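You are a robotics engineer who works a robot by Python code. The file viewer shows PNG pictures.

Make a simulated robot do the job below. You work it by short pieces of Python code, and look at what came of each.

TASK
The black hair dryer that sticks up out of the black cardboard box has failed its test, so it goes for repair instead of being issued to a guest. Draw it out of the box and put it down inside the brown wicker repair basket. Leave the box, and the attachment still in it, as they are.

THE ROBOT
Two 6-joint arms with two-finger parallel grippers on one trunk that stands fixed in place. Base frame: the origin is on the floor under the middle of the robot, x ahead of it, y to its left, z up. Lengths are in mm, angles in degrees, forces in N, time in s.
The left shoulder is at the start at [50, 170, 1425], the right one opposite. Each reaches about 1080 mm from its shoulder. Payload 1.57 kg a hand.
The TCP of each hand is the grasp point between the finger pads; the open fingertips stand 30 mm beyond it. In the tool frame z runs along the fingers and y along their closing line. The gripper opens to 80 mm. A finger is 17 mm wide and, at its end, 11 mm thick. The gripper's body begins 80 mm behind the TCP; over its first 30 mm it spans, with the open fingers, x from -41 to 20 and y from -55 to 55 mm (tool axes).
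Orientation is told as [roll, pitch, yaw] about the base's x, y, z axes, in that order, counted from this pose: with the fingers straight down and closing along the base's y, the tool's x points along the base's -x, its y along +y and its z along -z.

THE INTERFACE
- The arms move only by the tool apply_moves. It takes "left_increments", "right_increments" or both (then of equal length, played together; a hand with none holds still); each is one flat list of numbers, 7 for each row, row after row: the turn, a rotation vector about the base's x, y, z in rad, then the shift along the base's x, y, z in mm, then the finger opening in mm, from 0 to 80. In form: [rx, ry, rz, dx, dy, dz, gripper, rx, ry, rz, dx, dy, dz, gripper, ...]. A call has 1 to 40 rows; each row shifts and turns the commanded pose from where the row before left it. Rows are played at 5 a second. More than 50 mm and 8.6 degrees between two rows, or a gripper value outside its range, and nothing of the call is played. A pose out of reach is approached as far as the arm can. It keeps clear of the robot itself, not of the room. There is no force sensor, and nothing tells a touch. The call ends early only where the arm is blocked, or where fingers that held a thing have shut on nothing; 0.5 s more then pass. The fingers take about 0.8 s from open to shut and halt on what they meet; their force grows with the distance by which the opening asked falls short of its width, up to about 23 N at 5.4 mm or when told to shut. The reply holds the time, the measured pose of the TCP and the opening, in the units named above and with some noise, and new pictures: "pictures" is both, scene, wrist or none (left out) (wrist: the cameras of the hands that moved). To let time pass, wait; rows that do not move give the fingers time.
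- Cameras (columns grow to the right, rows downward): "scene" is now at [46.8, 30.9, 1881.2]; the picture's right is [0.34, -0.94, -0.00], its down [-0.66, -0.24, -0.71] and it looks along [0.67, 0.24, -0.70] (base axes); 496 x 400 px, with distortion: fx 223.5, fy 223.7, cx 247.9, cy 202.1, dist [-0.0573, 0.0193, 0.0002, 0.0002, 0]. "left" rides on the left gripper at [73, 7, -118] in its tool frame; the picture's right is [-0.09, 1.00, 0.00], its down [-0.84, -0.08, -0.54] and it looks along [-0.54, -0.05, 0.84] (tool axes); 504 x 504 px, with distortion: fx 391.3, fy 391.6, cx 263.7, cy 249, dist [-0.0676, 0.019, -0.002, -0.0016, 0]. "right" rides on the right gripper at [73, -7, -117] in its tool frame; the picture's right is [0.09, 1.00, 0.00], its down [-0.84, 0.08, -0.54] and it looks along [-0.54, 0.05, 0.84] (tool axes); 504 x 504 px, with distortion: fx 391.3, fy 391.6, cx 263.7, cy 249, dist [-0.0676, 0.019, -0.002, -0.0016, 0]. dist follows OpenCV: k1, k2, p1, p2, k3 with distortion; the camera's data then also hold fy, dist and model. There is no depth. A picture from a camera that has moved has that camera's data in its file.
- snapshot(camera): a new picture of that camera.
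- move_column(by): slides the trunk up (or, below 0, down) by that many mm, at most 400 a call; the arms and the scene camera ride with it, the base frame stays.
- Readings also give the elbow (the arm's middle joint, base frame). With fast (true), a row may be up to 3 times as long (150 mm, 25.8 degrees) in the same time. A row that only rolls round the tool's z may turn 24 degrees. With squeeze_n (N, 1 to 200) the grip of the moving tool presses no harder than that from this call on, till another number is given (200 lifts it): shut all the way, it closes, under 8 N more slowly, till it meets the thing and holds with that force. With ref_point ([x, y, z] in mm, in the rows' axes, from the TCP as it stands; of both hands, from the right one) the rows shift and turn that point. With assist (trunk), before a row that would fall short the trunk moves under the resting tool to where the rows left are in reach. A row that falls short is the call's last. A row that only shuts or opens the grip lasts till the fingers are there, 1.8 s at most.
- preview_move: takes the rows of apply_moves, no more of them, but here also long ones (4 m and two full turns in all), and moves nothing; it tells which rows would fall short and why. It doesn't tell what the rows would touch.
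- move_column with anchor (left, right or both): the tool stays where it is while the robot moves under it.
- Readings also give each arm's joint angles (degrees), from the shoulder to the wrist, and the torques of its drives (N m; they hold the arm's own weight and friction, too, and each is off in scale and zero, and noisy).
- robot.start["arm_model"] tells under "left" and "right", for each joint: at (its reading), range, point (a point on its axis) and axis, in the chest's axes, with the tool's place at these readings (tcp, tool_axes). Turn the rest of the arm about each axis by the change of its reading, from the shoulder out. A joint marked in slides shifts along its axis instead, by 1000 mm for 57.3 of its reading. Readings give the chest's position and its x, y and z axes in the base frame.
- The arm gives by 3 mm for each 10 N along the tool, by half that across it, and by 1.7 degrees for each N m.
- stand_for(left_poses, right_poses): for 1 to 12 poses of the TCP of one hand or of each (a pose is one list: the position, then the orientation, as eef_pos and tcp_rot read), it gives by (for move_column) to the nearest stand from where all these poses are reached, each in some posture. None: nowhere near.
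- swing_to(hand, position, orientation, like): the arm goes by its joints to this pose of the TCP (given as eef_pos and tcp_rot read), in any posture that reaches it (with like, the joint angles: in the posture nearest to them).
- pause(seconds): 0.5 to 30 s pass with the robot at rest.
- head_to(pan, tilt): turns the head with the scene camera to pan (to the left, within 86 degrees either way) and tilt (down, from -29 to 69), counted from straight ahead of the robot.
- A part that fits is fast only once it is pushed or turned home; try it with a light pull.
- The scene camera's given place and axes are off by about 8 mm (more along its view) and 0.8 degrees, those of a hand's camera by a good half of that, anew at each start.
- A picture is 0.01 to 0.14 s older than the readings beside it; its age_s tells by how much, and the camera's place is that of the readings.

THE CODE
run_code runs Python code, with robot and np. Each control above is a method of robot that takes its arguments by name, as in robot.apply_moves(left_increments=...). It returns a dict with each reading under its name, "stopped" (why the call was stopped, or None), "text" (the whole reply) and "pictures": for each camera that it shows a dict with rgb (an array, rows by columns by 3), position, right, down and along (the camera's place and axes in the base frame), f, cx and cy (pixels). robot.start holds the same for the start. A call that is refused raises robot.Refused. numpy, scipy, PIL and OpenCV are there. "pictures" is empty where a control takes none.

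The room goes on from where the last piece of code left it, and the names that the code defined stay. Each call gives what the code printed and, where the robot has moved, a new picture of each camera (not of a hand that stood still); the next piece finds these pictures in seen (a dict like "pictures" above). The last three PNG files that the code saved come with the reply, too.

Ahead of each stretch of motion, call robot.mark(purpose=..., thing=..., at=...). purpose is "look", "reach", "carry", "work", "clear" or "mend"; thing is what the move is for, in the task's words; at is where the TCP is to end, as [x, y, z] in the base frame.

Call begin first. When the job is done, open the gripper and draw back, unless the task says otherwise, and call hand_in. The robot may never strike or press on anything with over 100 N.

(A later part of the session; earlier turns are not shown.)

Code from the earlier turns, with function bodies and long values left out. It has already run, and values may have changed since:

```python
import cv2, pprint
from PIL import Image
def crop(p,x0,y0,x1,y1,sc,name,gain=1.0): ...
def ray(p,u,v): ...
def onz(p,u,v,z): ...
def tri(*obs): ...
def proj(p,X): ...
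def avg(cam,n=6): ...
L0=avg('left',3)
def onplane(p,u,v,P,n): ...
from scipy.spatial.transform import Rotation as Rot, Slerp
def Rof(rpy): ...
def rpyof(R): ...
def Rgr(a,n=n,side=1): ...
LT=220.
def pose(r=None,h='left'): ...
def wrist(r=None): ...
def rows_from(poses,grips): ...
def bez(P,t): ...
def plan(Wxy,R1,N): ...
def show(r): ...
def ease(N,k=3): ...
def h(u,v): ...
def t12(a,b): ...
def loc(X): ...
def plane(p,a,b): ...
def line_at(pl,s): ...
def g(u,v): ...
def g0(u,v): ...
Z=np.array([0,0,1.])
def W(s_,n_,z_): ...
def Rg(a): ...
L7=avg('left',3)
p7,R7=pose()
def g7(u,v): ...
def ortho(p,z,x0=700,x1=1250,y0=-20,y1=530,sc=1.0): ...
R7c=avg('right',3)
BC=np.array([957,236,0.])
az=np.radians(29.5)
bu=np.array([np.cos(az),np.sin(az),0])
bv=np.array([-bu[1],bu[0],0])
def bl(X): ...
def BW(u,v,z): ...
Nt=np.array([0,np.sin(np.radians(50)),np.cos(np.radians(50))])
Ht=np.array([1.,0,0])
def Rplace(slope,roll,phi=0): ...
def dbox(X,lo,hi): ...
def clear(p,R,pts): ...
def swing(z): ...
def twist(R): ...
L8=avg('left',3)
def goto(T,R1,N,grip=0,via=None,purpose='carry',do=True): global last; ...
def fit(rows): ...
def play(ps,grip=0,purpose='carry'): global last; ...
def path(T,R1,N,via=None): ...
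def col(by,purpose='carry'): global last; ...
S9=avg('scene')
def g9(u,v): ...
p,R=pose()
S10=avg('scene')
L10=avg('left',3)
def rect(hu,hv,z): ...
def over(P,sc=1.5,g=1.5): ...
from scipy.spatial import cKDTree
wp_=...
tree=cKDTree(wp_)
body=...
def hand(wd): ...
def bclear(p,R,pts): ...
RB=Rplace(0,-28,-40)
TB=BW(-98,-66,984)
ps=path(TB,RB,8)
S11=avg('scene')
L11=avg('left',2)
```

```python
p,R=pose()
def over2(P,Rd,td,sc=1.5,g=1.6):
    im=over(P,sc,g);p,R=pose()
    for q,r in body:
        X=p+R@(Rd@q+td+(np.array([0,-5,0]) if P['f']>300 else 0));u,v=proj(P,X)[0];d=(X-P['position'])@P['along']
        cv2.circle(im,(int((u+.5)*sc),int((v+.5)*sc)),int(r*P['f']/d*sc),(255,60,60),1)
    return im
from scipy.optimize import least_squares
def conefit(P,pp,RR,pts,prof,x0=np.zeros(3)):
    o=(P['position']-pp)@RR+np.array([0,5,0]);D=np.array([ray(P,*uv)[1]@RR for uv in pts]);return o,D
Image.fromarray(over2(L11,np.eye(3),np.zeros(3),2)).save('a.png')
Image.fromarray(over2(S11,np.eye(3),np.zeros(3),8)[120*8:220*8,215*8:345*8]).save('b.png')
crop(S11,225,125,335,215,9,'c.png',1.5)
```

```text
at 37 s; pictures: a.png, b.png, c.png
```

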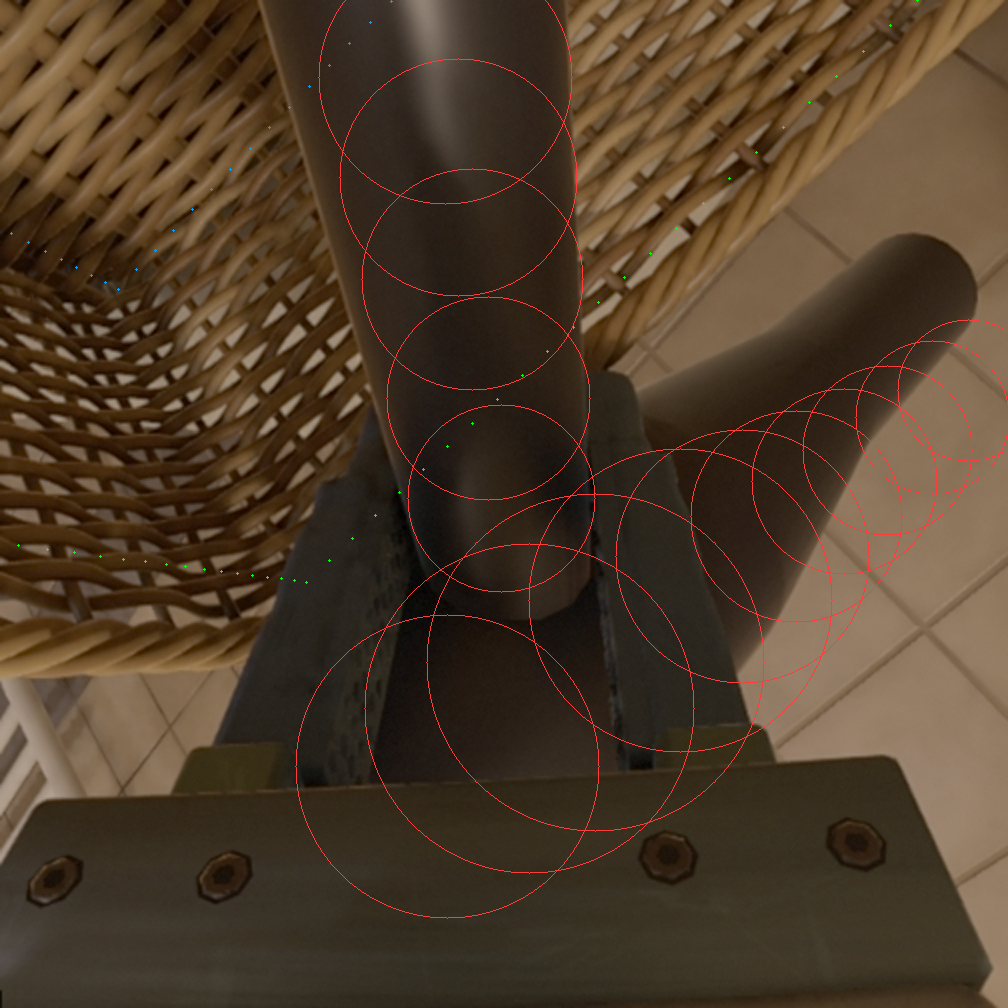

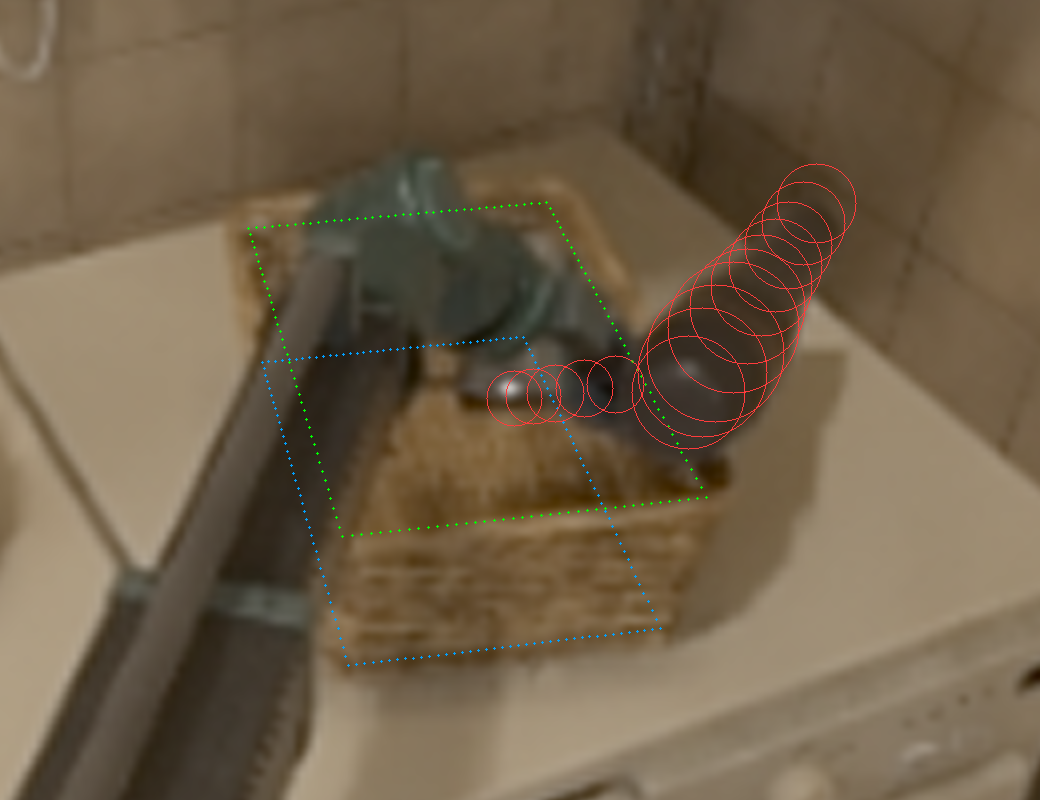

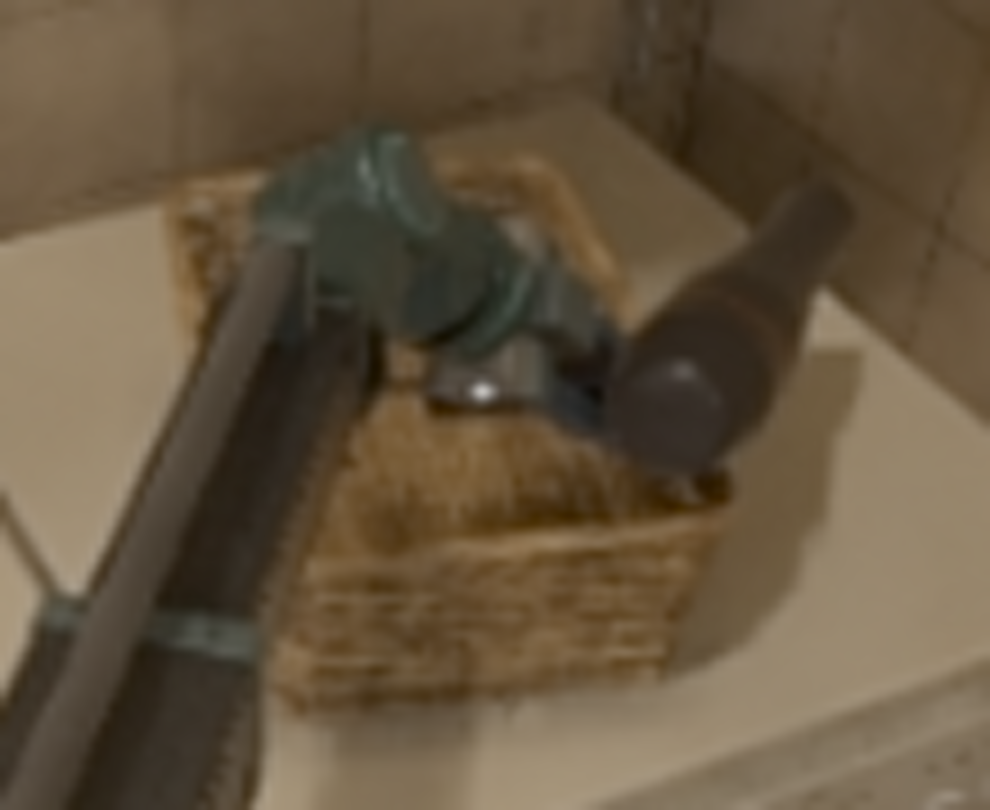

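```python
def corr(P):
    Q=dict(P);C=np.stack([P['right'],P['down'],P['along']],1);Ct=(pose()[1].T@np.stack([L11['right'],L11['down'],L11['along']],1))
    Q['position']=P['position']+(C@Ct.T)[:,1]*5;return Q
obs=[(L11,0,[h(10,650),h(120,650),h(220,645)]),(L11,1,[h(640,315),h(800,165),h(960,20)]),
(L10,0,[(5,193),(35,205)]),(L10,1,[(100,180),(130,143),(160,103)]),
(L0,0,[h(400,268),h(520,178),h(620,105)]),(L0,1,[h(340,415),h(450,530),h(580,678)]),(L0,3,[h(745,125),h(830,300),h(930,510)]),(L0,2,[h(700,705),h(760,678),h(920,598)]),
(L8,3,[h(680,120),h(800,152),h(950,192)]),(L8,0,[h(580,160)]),(L8,2,[h(975,275)])]
def res(x):
    o=[];a=az+x[5];u=np.array([np.cos(a),np.sin(a),0]);v=np.cross(Z,u)
    for P,k,pts in obs:
        for uv in pts:
            X=onz(corr(P),*uv,x[4])-BC;o.append(X@(u if k%2==0 else v)-x[k])
    return np.array(o)
r=least_squares(res,[-170,-111,165,111,955,0]);print(r.x.round(2),r.fun.round(1))
p,R=pose()
Q=corr(L11)
x=tri((Q,*h(930,283)),(S11,225+824/9-.5,125+205/9-.5));print('nose',x,((x[0]-p)@R).round(),bl(x[0]))
# cylinder fit of the handle in tool axes
def hfit(P,pp,RR,pts):
    Q=corr(P);o=(Q['position']-pp)@RR;D=np.array([ray(Q,*h(*uv))[1]@RR for uv in pts])
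    def f(x):
        a=np.array([np.cos(x[0]),x[2],-np.sin(x[0])]);c=np.array([0,x[3],x[1]]);m=np.cross(D,a);m/=np.linalg.norm(m,axis=1)[:,None];return np.abs(m@(o-c))-16.5
    r=least_squares(f,[0,0,0,0]);return np.degrees(r.x[0]).round(1),r.x[1].round(1),np.degrees(r.x[2]).round(1),r.x[3].round(1)
print(hfit(L7,p7,R7,[(302,0),(344,200),(382,390),(557,0),(573,190),(585,365)]))
print(hfit(L11,p,R,[(258,0),(316,200),(372,395),(568,0),(579,200),(588,365)]))
o,d=ray(Q,*h(930,283));o=(o-p)@R;d=d@R
for k in range(280,360,10): X=o+k*d;print(k,X.round(),np.linalg.norm(X).round())
```

```text
[-177.44 -114.41  162.11  120.2   959.39    0.  ] [ 0.1 -0.1  1.4  0.7  0.3 -2.4 -1.7  1.4  0.1 -1.1 -0.7  0.4 -0.2 -0.3
  0.9  2.9 -0.6  0.8 -0.3 -1.1  1.3  1.6 -3.   0.8 -0.  -0.3 -1.2  0. ]
nose (array([1133.1,   44.7,  977.2]), [4.4, 4.4]) [-32. 166. 180.] [  59. -253.  977.]
(np.float64(-2.8), np.float64(-0.1), np.float64(-0.6), np.float64(-0.2))
(np.float64(12.1), np.float64(-1.8), np.float64(-0.3), np.float64(0.2))
280 [-10. 131. 120.] 178.0
290 [-13. 135. 129.] 187.0
300 [-16. 140. 137.] 196.0
310 [-19. 144. 146.] 206.0
320 [-22. 148. 154.] 215.0
330 [-25. 152. 163.] 224.0
340 [-28. 157. 171.] 234.0
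350 [-31. 161. 180.] 243.0
at 37 s; pictures: none, as the robot has not moved
```

```python
x=tri((corr(L0),*h(622,597)),(corr(L8),*h(788,398)));print('floor far right',x,bl(x[0]))
x=tri((corr(L0),*h(860,485)),(corr(L8),*h(874,188)));print('floor far left',x,bl(x[0]))
Ht=np.array([np.cos(.21),0,-np.sin(.21)]);Nt=np.array([27,155,156.6]);Nt-=Ht*(Nt@Ht);Nt/=np.linalg.norm(Nt)
def mkbody(): return [(-55*Ht+k*Nt,r) for k,r in [(-22,31),(0,36),(20,39),(50,38),(75,34),(100,30),(125,28),(150,27),(180,26),(205,25)]]+[(k*Ht,17) for k in (0,20,40,55,68)]
body=mkbody();ZF=848
wp_=[]
for z in np.arange(ZF,967,3):
    f=(z-ZF)/115
    for th in (0,7,14):
        u0,u1,v0,v1=-163-7*f-th,148+7*f+th,-99-8*f-th,105+8*f+th
        wp_+=[BW(u,v,z) for u in np.arange(u0,u1,3) for v in (v0,v1)]+[BW(u,v,z) for v in np.arange(v0,v1,3) for u in (u0,u1)]
tree=cKDTree(wp_)
def bclear(p,R,pts):
    X=np.array([p+R@q for q,r in pts]);r=np.array([r for q,r in pts])
    return int((tree.query(X)[0]-r).min()),int((X[:,2]-r-ZF).min())
def dstate(p,R):
    N,H=R@Nt,R@Ht
    return dict(slope=np.degrees(np.arcsin(-N[2])).round(),roll=np.degrees(np.arcsin(H[2])).round(),phi=np.degrees(np.arctan2(N@bv,N@bu)).round(),hend=bl(p+82*H),head=bl(p-55*H),nose=bl(p-55*H+225*N))
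p,R=pose();print(dstate(p,R),bclear(p,R,body),bclear(p,R,hand(33)),wrist())
from scipy.spatial.transform import RotationSpline
from scipy.interpolate import PchipInterpolator
def keypath(keys,N):
    p,R=pose();wz=wrist()[2];ts=[0]+[k[0] for k in keys]
    xy=PchipInterpolator(ts,[p[:2]]+[BW(*k[1],0)[:2] for k in keys])
    rv=PchipInterpolator(ts,[np.zeros(3)]+[Rot.from_matrix(k[2]@R.T).as_rotvec() for k in keys]);out=[]
    for t in ease(N):
        Rk=Rot.from_rotvec(rv(t)).as_matrix()@R;out.append((np.r_[xy(t),wz+LT*Rk[2,2]],Rk))
    return out
ps=keypath([(0.3,(-96,-60),Rplace(-3,-20,-36)),(1,(-93,-2),Rplace(0,-18,3))],12)
for q,Rk in ps: print(bl(q),bclear(q,Rk,body),bclear(q,Rk,hand(33)),dstate(q,Rk)['hend'])
```

```text
floor far right (array([1094.9,  221.6,  883.8]), [3.9, 3.9]) [113. -80. 884.]
floor far left (array([1046.6,  400.1,  834.1]), [1.3, 1.3]) [159.  99. 834.]
{'slope': np.float64(8.0), 'roll': np.float64(-19.0), 'phi': np.float64(-34.0), 'hend': array([-60.,   0., 961.]), 'head': array([-128., -110., 1006.]), 'nose': array([  56., -236.,  974.])} (0, 100) (21, 98) [ 775.70527913  233.44891951 1135.13563725]
[-101.  -66.  988.] (0, 100) (21, 98) [-60.   0. 961.]
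[-100.  -66.  992.] (4, 104) (21, 102) [-58.  -0. 965.]
[ -99.  -65. 1001.] (14, 113) (21, 111) [-55.  -1. 974.]
[ -98.  -63. 1013.] (27, 124) (26, 122) [-52.  -1. 985.]
[ -96.  -60. 1018.] (33, 129) (31, 128) [-50.   1. 990.]
[ -95.  -56. 1018.] (33, 129) (33, 128) [-49.   6. 990.]
[ -94.  -51. 1018.] (33, 129) (37, 127) [-51.  14. 989.]
[ -93.  -44. 1017.] (33, 128) (42, 127) [-56.  24. 989.]
[ -93.  -35. 1015.] (32, 127) (46, 125) [-63.  36. 988.]
[ -93.  -25. 1013.] (32, 125) (45, 123) [-72.  49. 986.]
[ -93.  -14. 1010.] (35, 123) (43, 120) [-84.  63. 984.]
[ -93.   -6. 1008.] (38, 121) (42, 117) [-92.  72. 982.]
[ -93.   -2. 1006.] (37, 120) (42, 116) [-97.  76. 981.]
at 37 s; pictures: none, as the robot has not moved
```

```python
ps=keypath([(0.3,(-96,-58),Rplace(3,-25,-35)),(1,(-93,-8),Rplace(4,-28,1))],12)
for q,Rk in ps: print(bl(q),bclear(q,Rk,body),bclear(q,Rk,hand(33)),dstate(q,Rk)['hend'])
assert min(bclear(q,Rk,body)[0] for q,Rk in ps[3:])>10 and min(bclear(q,Rk,hand(33))[0] for q,Rk in ps)>8
play(ps)
S12=avg('scene');L12=avg('left',2)
crop(S12,225,125,335,215,9,'c.png',1.5);crop(L12,0,0,504,504,2,'b.png',1.5)
```

```text
[-101.  -66.  988.] (0, 100) (21, 98) [-60.   0. 961.]
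[-100.  -65.  991.] (3, 102) (21, 101) [-60.   0. 963.]
[-99. -64. 997.] (11, 107) (22, 107) [-59.   1. 967.]
[ -98.  -61. 1006.] (22, 113) (25, 116) [-57.   2. 973.]
[ -96.  -58. 1010.] (28, 116) (29, 121) [-55.   4. 976.]
[ -94.  -54. 1012.] (30, 117) (33, 123) [-54.   8. 977.]
[ -93.  -49. 1013.] (32, 118) (37, 125) [-56.  15. 978.]
[ -93.  -43. 1014.] (33, 119) (42, 126) [-60.  23. 978.]
[ -92.  -35. 1015.] (34, 119) (47, 126) [-67.  33. 978.]
[ -92.  -27. 1015.] (37, 118) (48, 127) [-75.  44. 977.]
[ -93.  -18. 1015.] (39, 117) (49, 126) [-85.  54. 976.]
[ -93.  -11. 1014.] (46, 117) (48, 126) [-93.  61. 976.]
[ -93.   -8. 1013.] (46, 116) (48, 125) [-97.  64. 975.]
rows 12 max step 9.2 7.7
ok dz [-3, -2, -1, 0, 1, 2, 3]
{'stopped': None, 'clock': 40.3, 'left_eef_pos': [881.3, 183.9, 1011.5], 'left_tcp_rot': [46.2, -36.0, -67.6], 'left_width': 32.6, 'left_joint angles': [3.1, 0.0, 6.6, 7.7, 14.6, -35.3, -62.5], 'left_joint torques': [0.97, 0.0, -0.56, -0.62, 0.28, 1.58, -0.01], 'right_eef_pos': [655.2, -186.1, 913.4], 'chest position': [0.5, 0.4, 1135.2]}
at 40 s; pictures: scene, left, c.png, b.png
```

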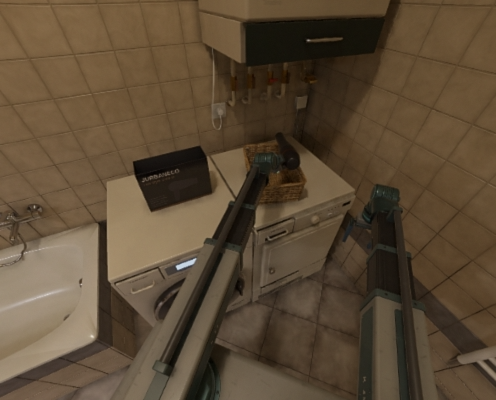

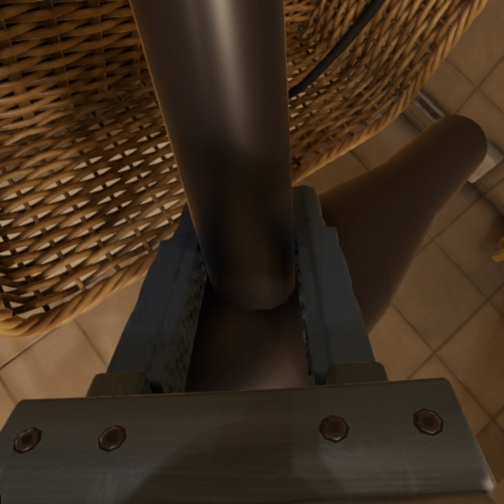

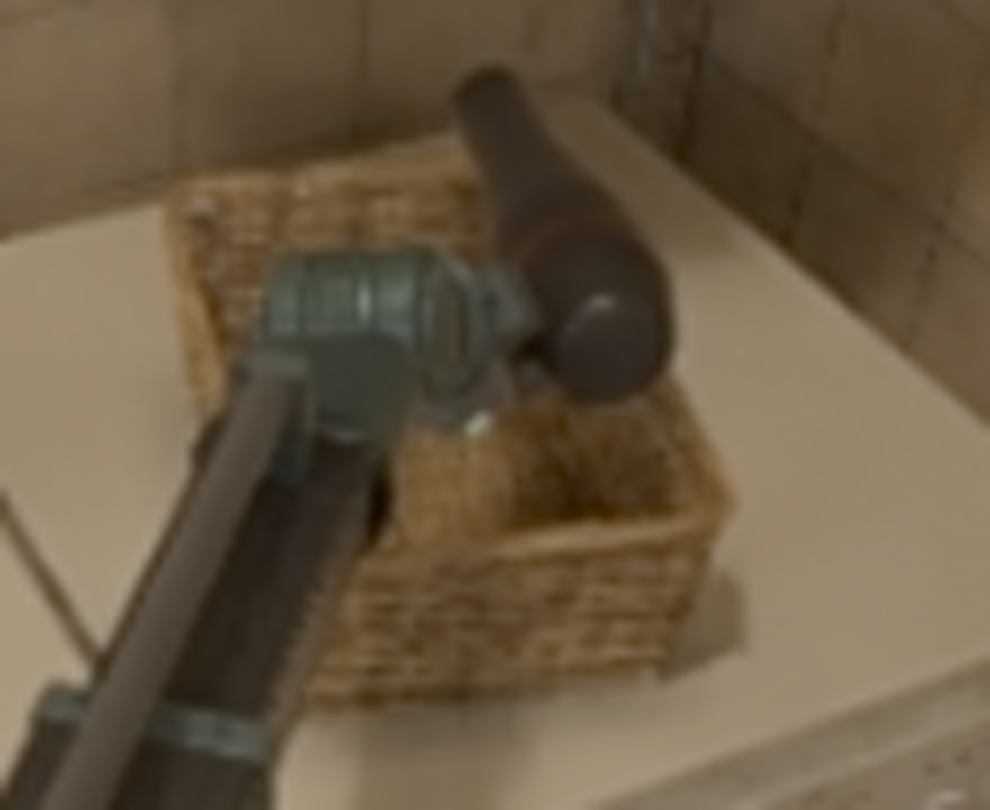

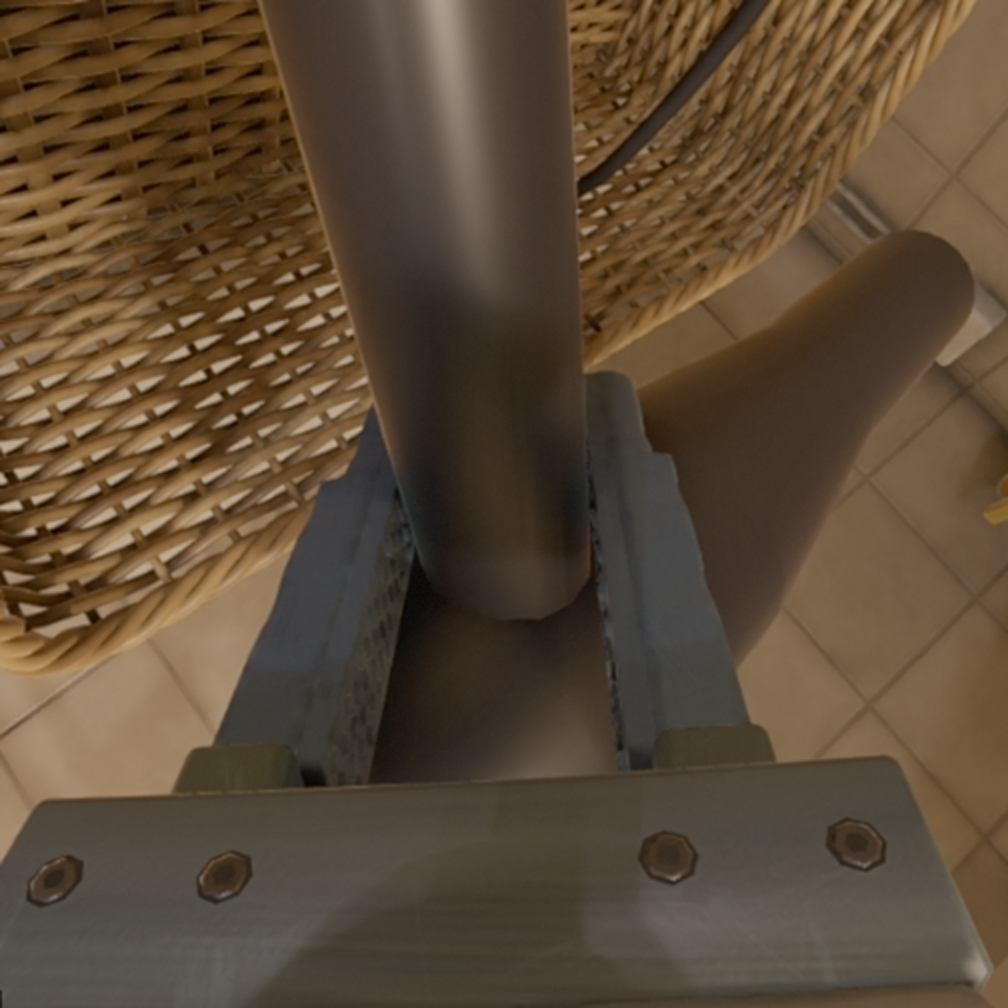

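```python
print('cam px',proj(S12,L12['position']),bl(L12['position']))
for z in (950,975,1000,1050): print(bl(onz(S12,246.8,175,z)))
p,R=pose();print(proj(S12,p+82*(R@Ht)))
for uv in [(580,187),(620,160),(690,85),(755,5)]: print('cord',bl(onz(corr(L12),*h(*uv),855)),bl(onz(corr(L12),*h(*uv),890)))
S12=avg('scene',12)
crop(S12,232,155,282,200,20,'c.png',1.6)
print(bl(onz(corr(L12),*h(240,195),845)),bl(onz(corr(L12),*h(20,270),845)))
```

```text
cam px [[256.08361827 169.6703856 ]] [-157.  112. 1038.]
[-73. 137. 950.]
[-105.  142.  975.]
[-137.  147. 1000.]
[-201.  158. 1050.]
[[263.21577027 172.06561678]]
cord [ 148. -168.  855.] [  91. -115.  890.]
cord [ 176. -160.  855.] [ 113. -108.  890.]
cord [ 212. -122.  855.] [143. -77. 890.]
cord [237. -82. 855.] [163. -44. 890.]
[ -47. -101.  845.] [-123.  -99.  845.]
at 40 s; pictures: c.png
```

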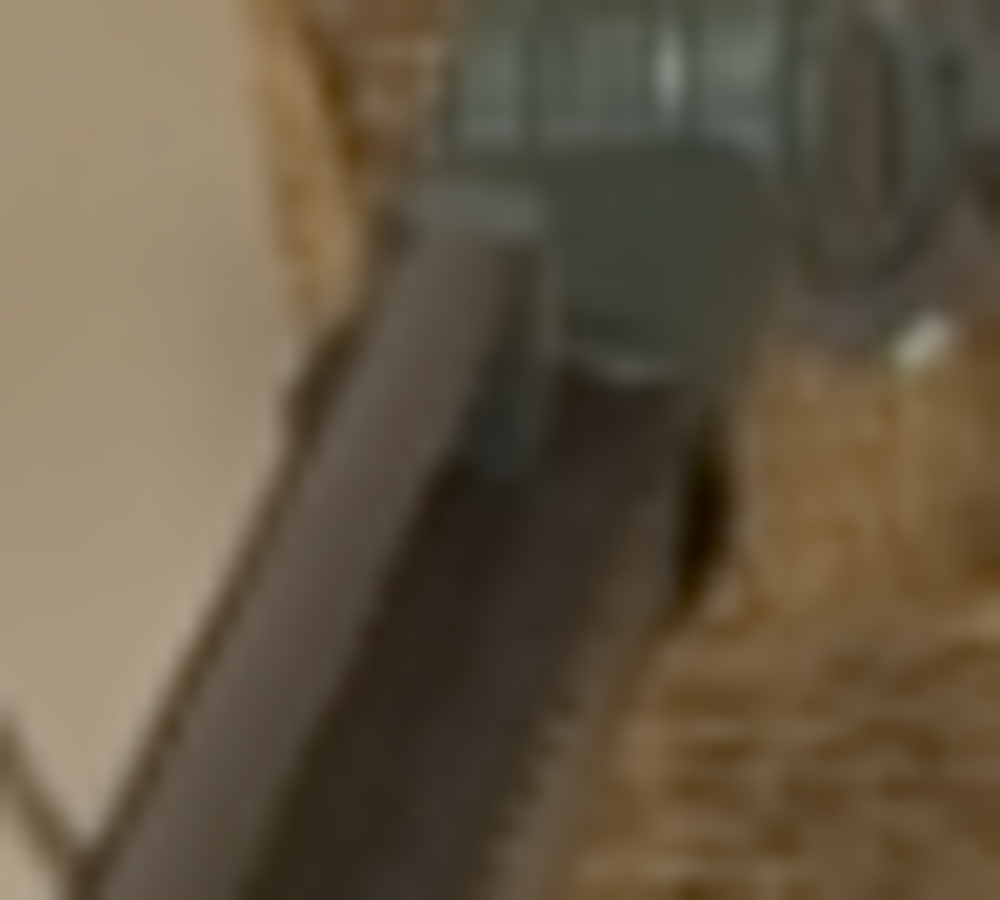

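```python
ps=keypath([(1,(-90,-3),Rplace(20,-6,3))],9)
for q,Rk in ps: print(bl(q),bclear(q,Rk,body),bclear(q,Rk,hand(33)),dstate(q,Rk)['hend'],dstate(q,Rk)['nose'])
assert min(bclear(q,Rk,body)[0] for q,Rk in ps)>5 and min(bclear(q,Rk,hand(33))[0] for q,Rk in ps)>8
play(ps)
S13=avg('scene',8);L13=avg('left',2)
crop(S13,225,125,335,215,9,'c.png',1.5);crop(L13,0,0,504,504,2,'b.png',1.5)
```

```text
[ -92.   -8. 1012.] (44, 115) (47, 123) [-95.  65. 974.] [ 135.  -55. 1021.]
[ -91.   -8. 1008.] (38, 112) (45, 119) [-95.  66. 971.] [ 135.  -55. 1013.]
[ -91.   -7. 1000.] (27, 107) (41, 111) [-96.  67. 967.] [135. -55. 998.]
[-91.  -7. 990.] (17, 100) (36, 100) [-96.  70. 960.] [135. -55. 975.]
[-91.  -6. 980.] (15, 84) (32, 89) [-97.  72. 954.] [134. -55. 954.]
[-91.  -5. 970.] (12, 64) (28, 80) [-97.  74. 949.] [133. -54. 933.]
[-90.  -4. 961.] (10, 44) (25, 71) [-97.  75. 944.] [131. -52. 912.]
[-90.  -4. 953.] (10, 26) (22, 63) [-97.  77. 941.] [129. -49. 893.]
[-90.  -3. 948.] (10, 14) (21, 58) [-97.  78. 939.] [127. -48. 881.]
[-90.  -3. 946.] (10, 8) (20, 56) [-97.  78. 938.] [126. -46. 875.]
rows 9 max step 10.7 3.7
ok dz [-2, -1, 0, 1, 2, 3]
{'stopped': None, 'clock': 42.7, 'left_eef_pos': [878.6, 188.9, 945.0], 'left_tcp_rot': [26.5, -16.5, -60.4], 'left_width': 32.6, 'left_joint angles': [1.4, 0.0, 8.5, 9.5, 0.9, -59.0, -58.2], 'left_joint torques': [1.42, 0.0, -0.94, -0.96, -0.02, 1.15, 0.04], 'right_eef_pos': [655.1, -186.1, 913.4], 'chest position': [0.6, 0.3, 1135.2]}
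at 43 s; pictures: scene, left, c.png, b.png
```

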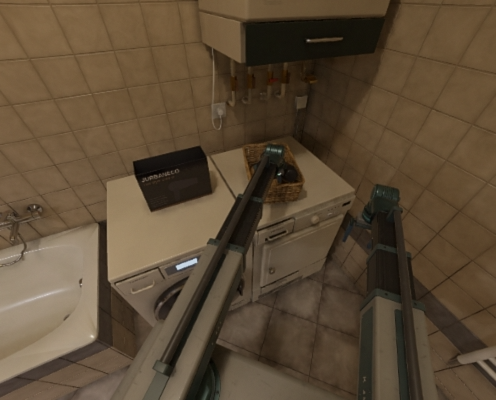

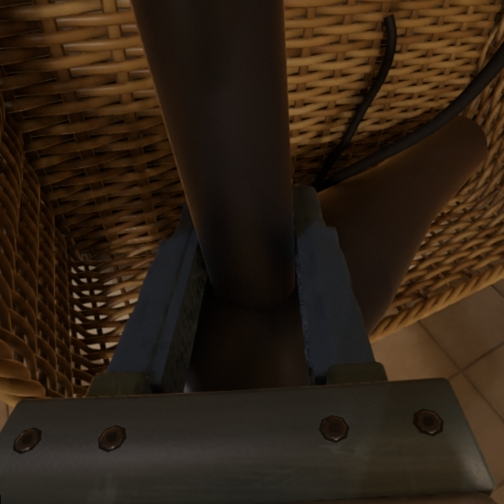

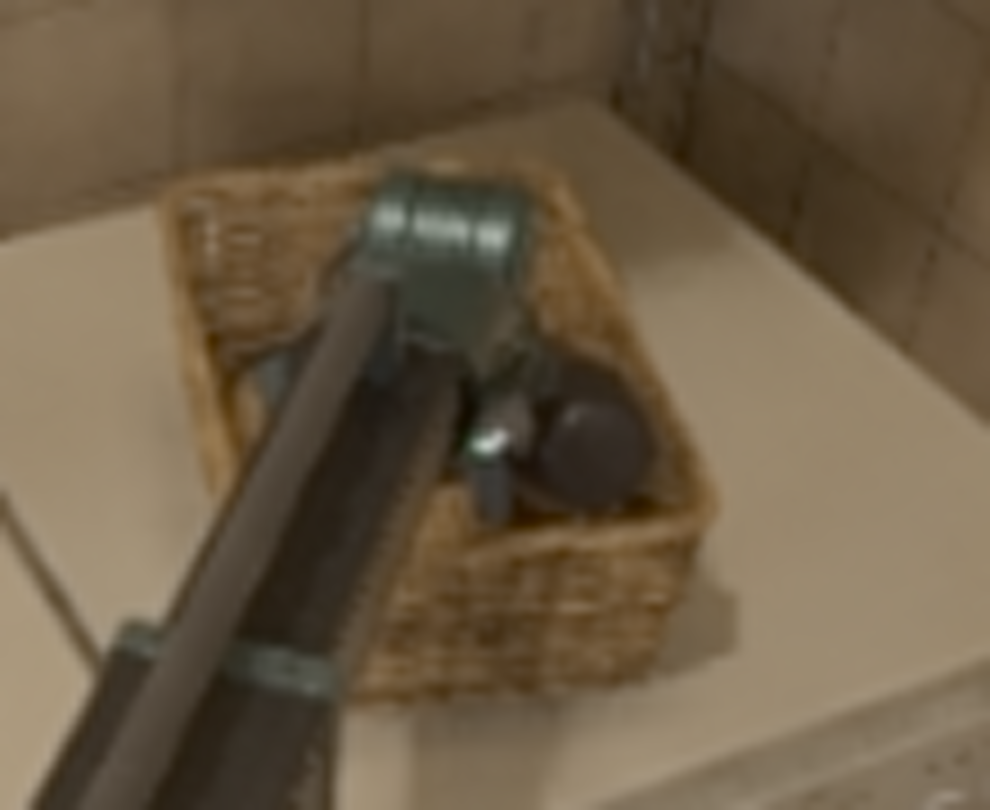

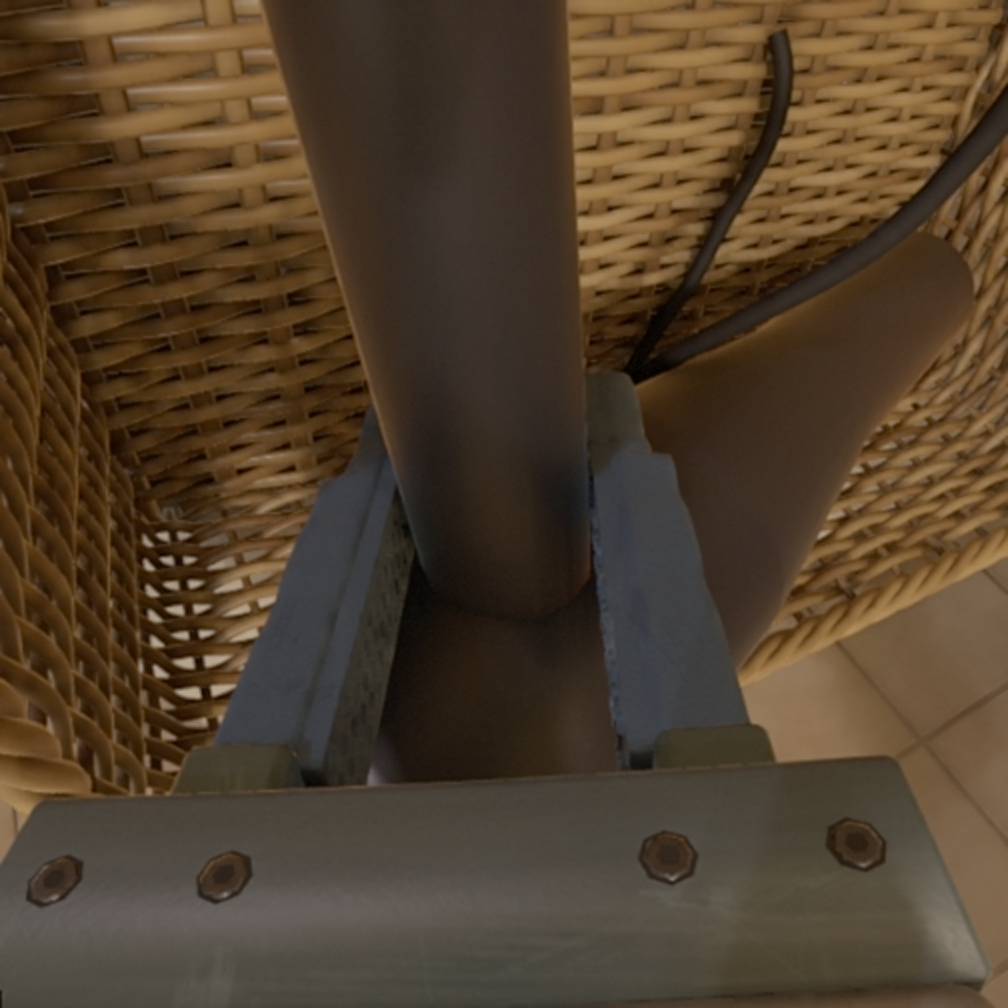

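```python
print([bl(onz(corr(L13),*h(*uv),959.4)) for uv in [(770,655),(880,605),(1000,545),(10,730),(40,775)]])
tree=cKDTree(np.array(wp_)+7*bv)
ps=keypath([(1,(-88,1),Rplace(36,3,3))],8)
for q,Rk in ps: print(bl(q),bclear(q,Rk,hand(33)))
q,Rk=ps[-1];print([(z,bclear(np.r_[q[:2],z],Rk,hand(56))) for z in (905,895,885)],Rk[:,2]@np.stack([bu,bv,Z],1))
assert min(bclear(q,Rk,hand(33))[0] for q,Rk in ps)>8
play(ps)
S14=avg('scene',8);L14=avg('left',2)
crop(S14,225,125,335,215,9,'c.png',1.5);crop(L14,0,0,504,504,2,'b.png',1.5)
```

```text
[array([-12., -92., 959.]), array([ 34., -96., 959.]), array([ 92., -97., 959.]), array([-172.,    3.,  959.]), array([-174.,  -10.,  959.])]
[-91.  -2. 945.] (19, 55)
[-91.  -2. 943.] (19, 53)
[-91.  -2. 939.] (18, 50)
[-90.  -1. 934.] (18, 46)
[-90.  -1. 930.] (18, 42)
[-89.  -0. 926.] (19, 39)
[-89.   0. 923.] (21, 37)
[-88.   1. 921.] (23, 36)
[-88.   1. 920.] (25, 36)
[(905, (15, 19)), (895, (14, 9)), (885, (12, 0))] [ 0.16759096 -0.16387321 -0.97214137]
rows 8 max step 5.1 3.1
ok dz [-2, -1, 0, 1, 2, 3]
{'stopped': None, 'clock': 44.6, 'left_eef_pos': [879.7, 194.1, 920.5], 'left_tcp_rot': [11.0, -9.7, -61.5], 'left_width': 32.6, 'left_joint angles': [2.6, 0.0, 10.2, 11.3, 3.9, -75.8, -63.7], 'left_joint torques': [1.54, -0.01, 1.11, 1.17, -0.13, 0.08, -0.04], 'right_eef_pos': [655.1, -186.2, 913.6], 'chest position': [0.3, 0.2, 1135.2]}
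at 45 s; pictures: scene, left, c.png, b.png
```

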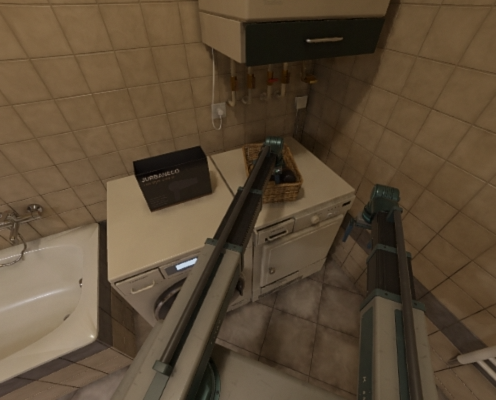

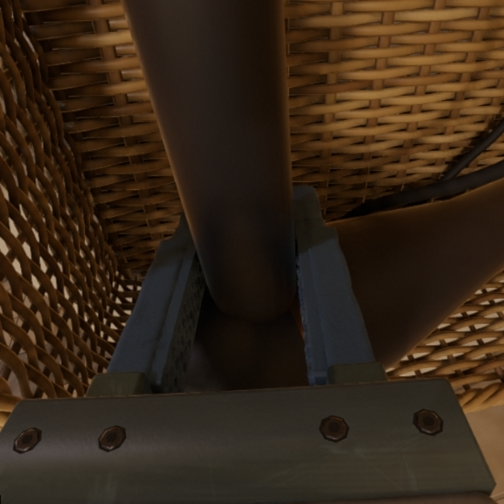

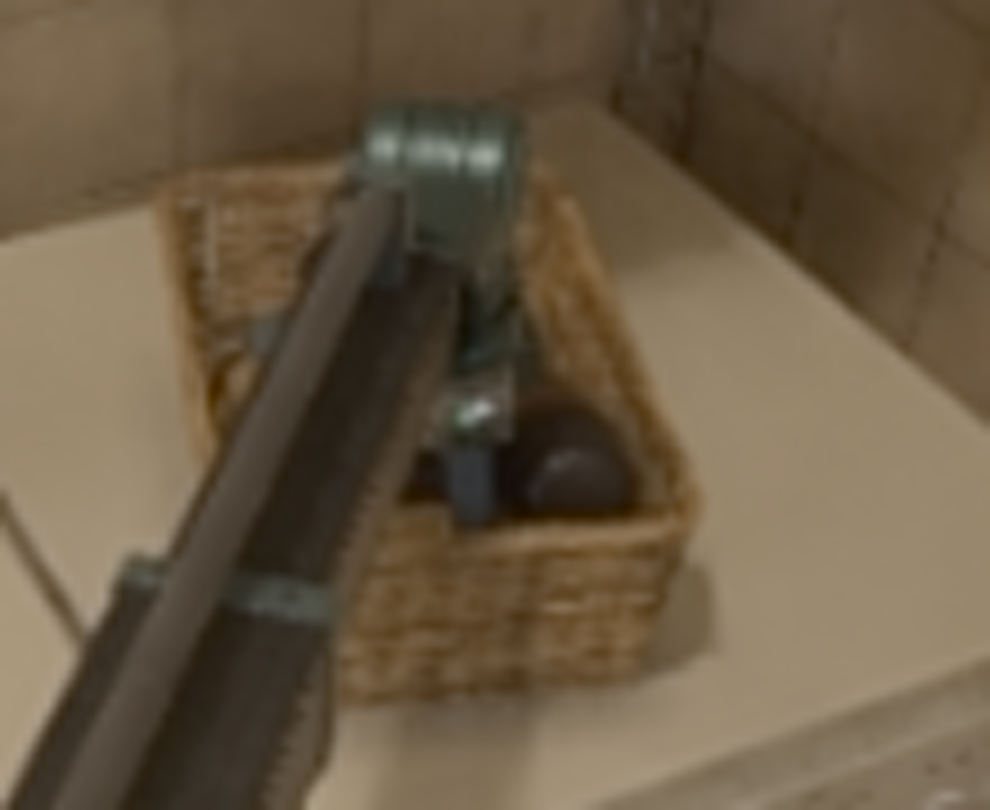

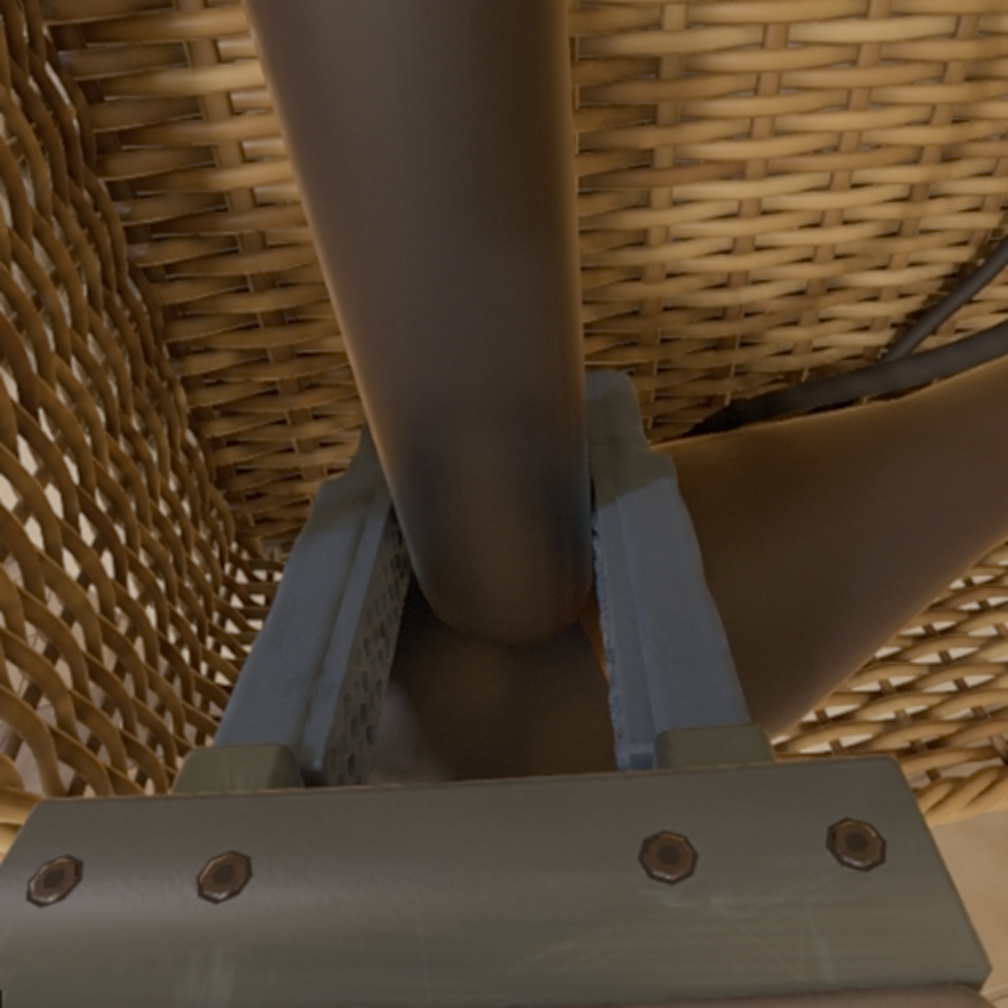

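```python
p,R=pose()
hf=hfit(L14,p,R,[(243,0),(303,200),(362,400),(570,0),(578,200),(584,365)]);print(hf)
a=np.radians(hf[0]);Hn=np.array([np.cos(a),0,-np.sin(a)]);hd=p+R@(np.array([0,0,hf[1]])-55*Hn);print('head',bl(hd))
col(-30)
S15=avg('scene',8);L15=avg('left',2)
crop(S15,225,125,335,215,9,'c.png',1.5);crop(L15,0,0,504,504,2,'b.png',1.5)
```

```text
(np.float64(14.4), np.float64(-2.1), np.float64(0.7), np.float64(-2.9))
head [-87. -53. 918.]
{'stopped': None, 'clock': 45.7, 'left_eef_pos': [880.1, 193.0, 891.7], 'left_tcp_rot': [10.8, -9.2, -61.6], 'left_width': 32.6, 'left_joint angles': [2.5, 0.0, 10.3, 11.4, 3.6, -76.3, -63.7], 'left_joint torques': [0.52, -0.01, 0.2, 0.27, -0.03, -0.07, 0.12], 'right_eef_pos': [654.4, -186.5, 884.8], 'chest position': [2.2, 1.5, 1105.6]}
at 46 s; pictures: scene, right, left, c.png, b.png
```

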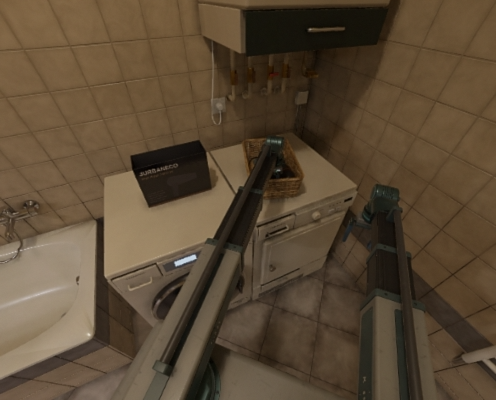

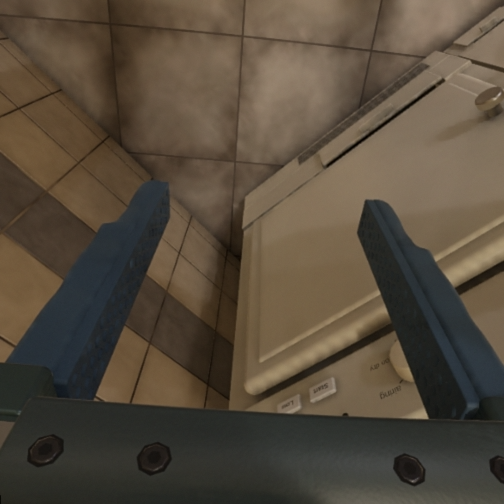

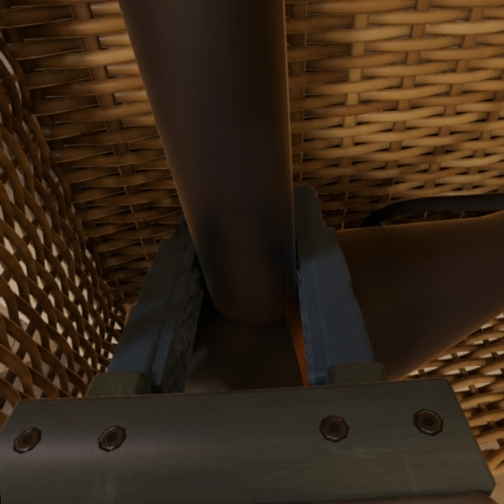

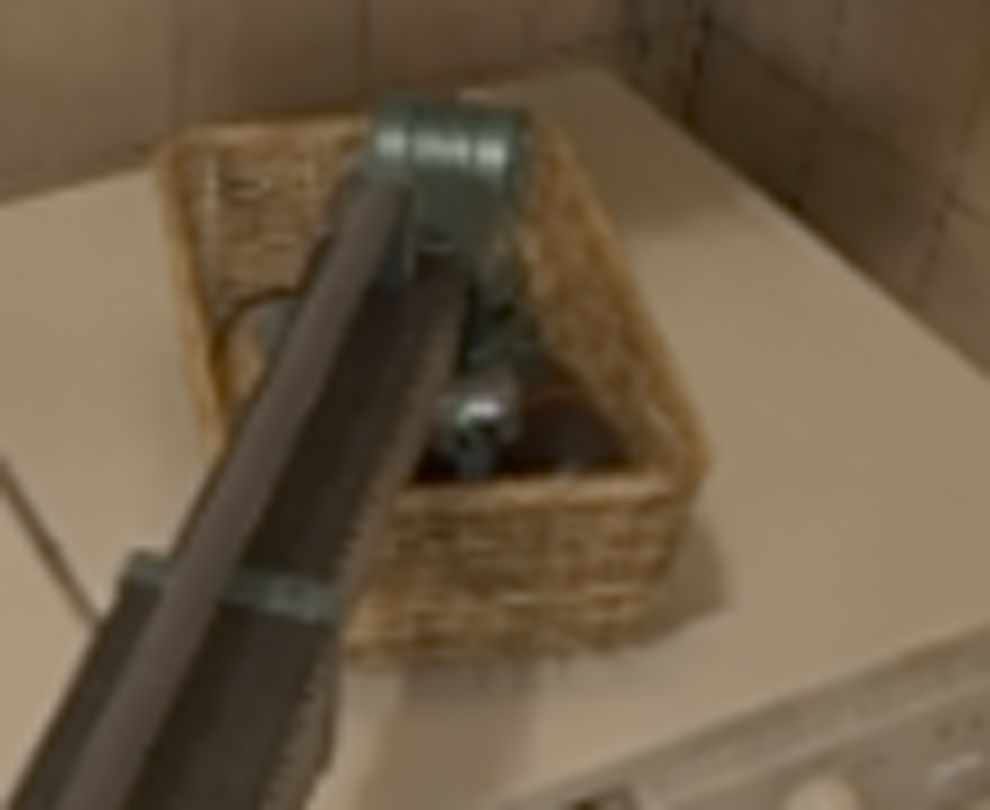

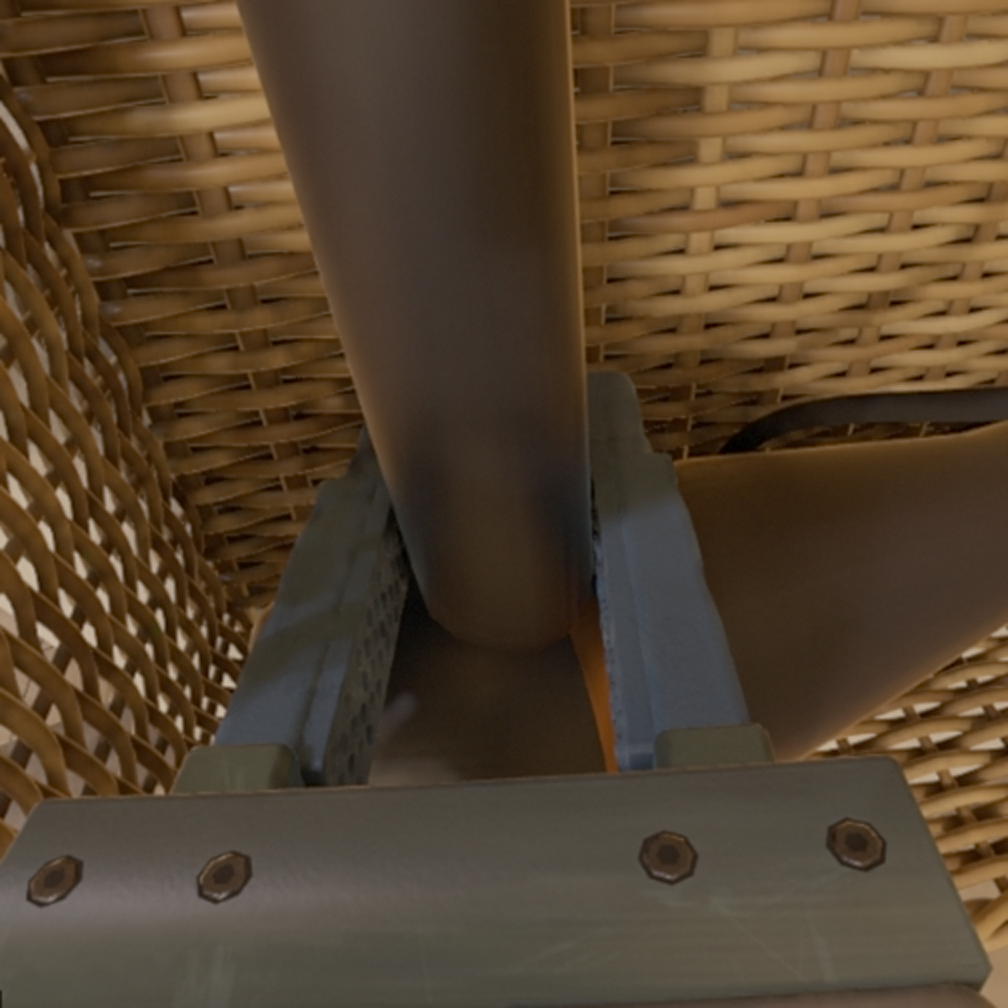

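```python
col(-8)
p,R=pose()
robot.mark(purpose='clear',thing='black hair dryer',at=[float(x) for x in p])
last=robot.apply_moves(left_increments=[0,0,0,0,0,0,36, 0,0,0,0,0,0,56]);show(last)
S16=avg('scene',6);L16=avg('left',2)
crop(S16,225,125,335,215,9,'c.png',1.5);crop(L16,0,0,504,504,2,'b.png',1.5)
```

```text
{'stopped': None, 'clock': 46.3, 'left_eef_pos': [880.3, 192.7, 882.7], 'left_tcp_rot': [10.3, -9.6, -61.6], 'left_width': 32.6, 'left_joint angles': [2.7, 0.0, 10.3, 11.4, 4.0, -76.6, -63.9], 'left_joint torques': [1.03, 0.0, -0.28, -0.4, 0.15, -0.28, 0.12], 'right_eef_pos': [653.7, -186.6, 876.4], 'chest position': [2.6, -0.2, 1097.3]}
{'stopped': None, 'clock': 47.3, 'left_eef_pos': [879.5, 193.8, 882.3], 'left_tcp_rot': [9.6, -9.3, -61.5], 'left_width': 55.5, 'left_joint angles': [2.7, 0.0, 10.4, 11.4, 4.1, -77.1, -64.0], 'left_joint torques': [0.41, -0.01, 0.21, 0.2, 0.12, 0.13, -0.01], 'right_eef_pos': [653.7, -186.5, 876.8], 'chest position': [2.6, -0.0, 1097.7]}
at 47 s; pictures: scene, right, left, c.png, b.png
```

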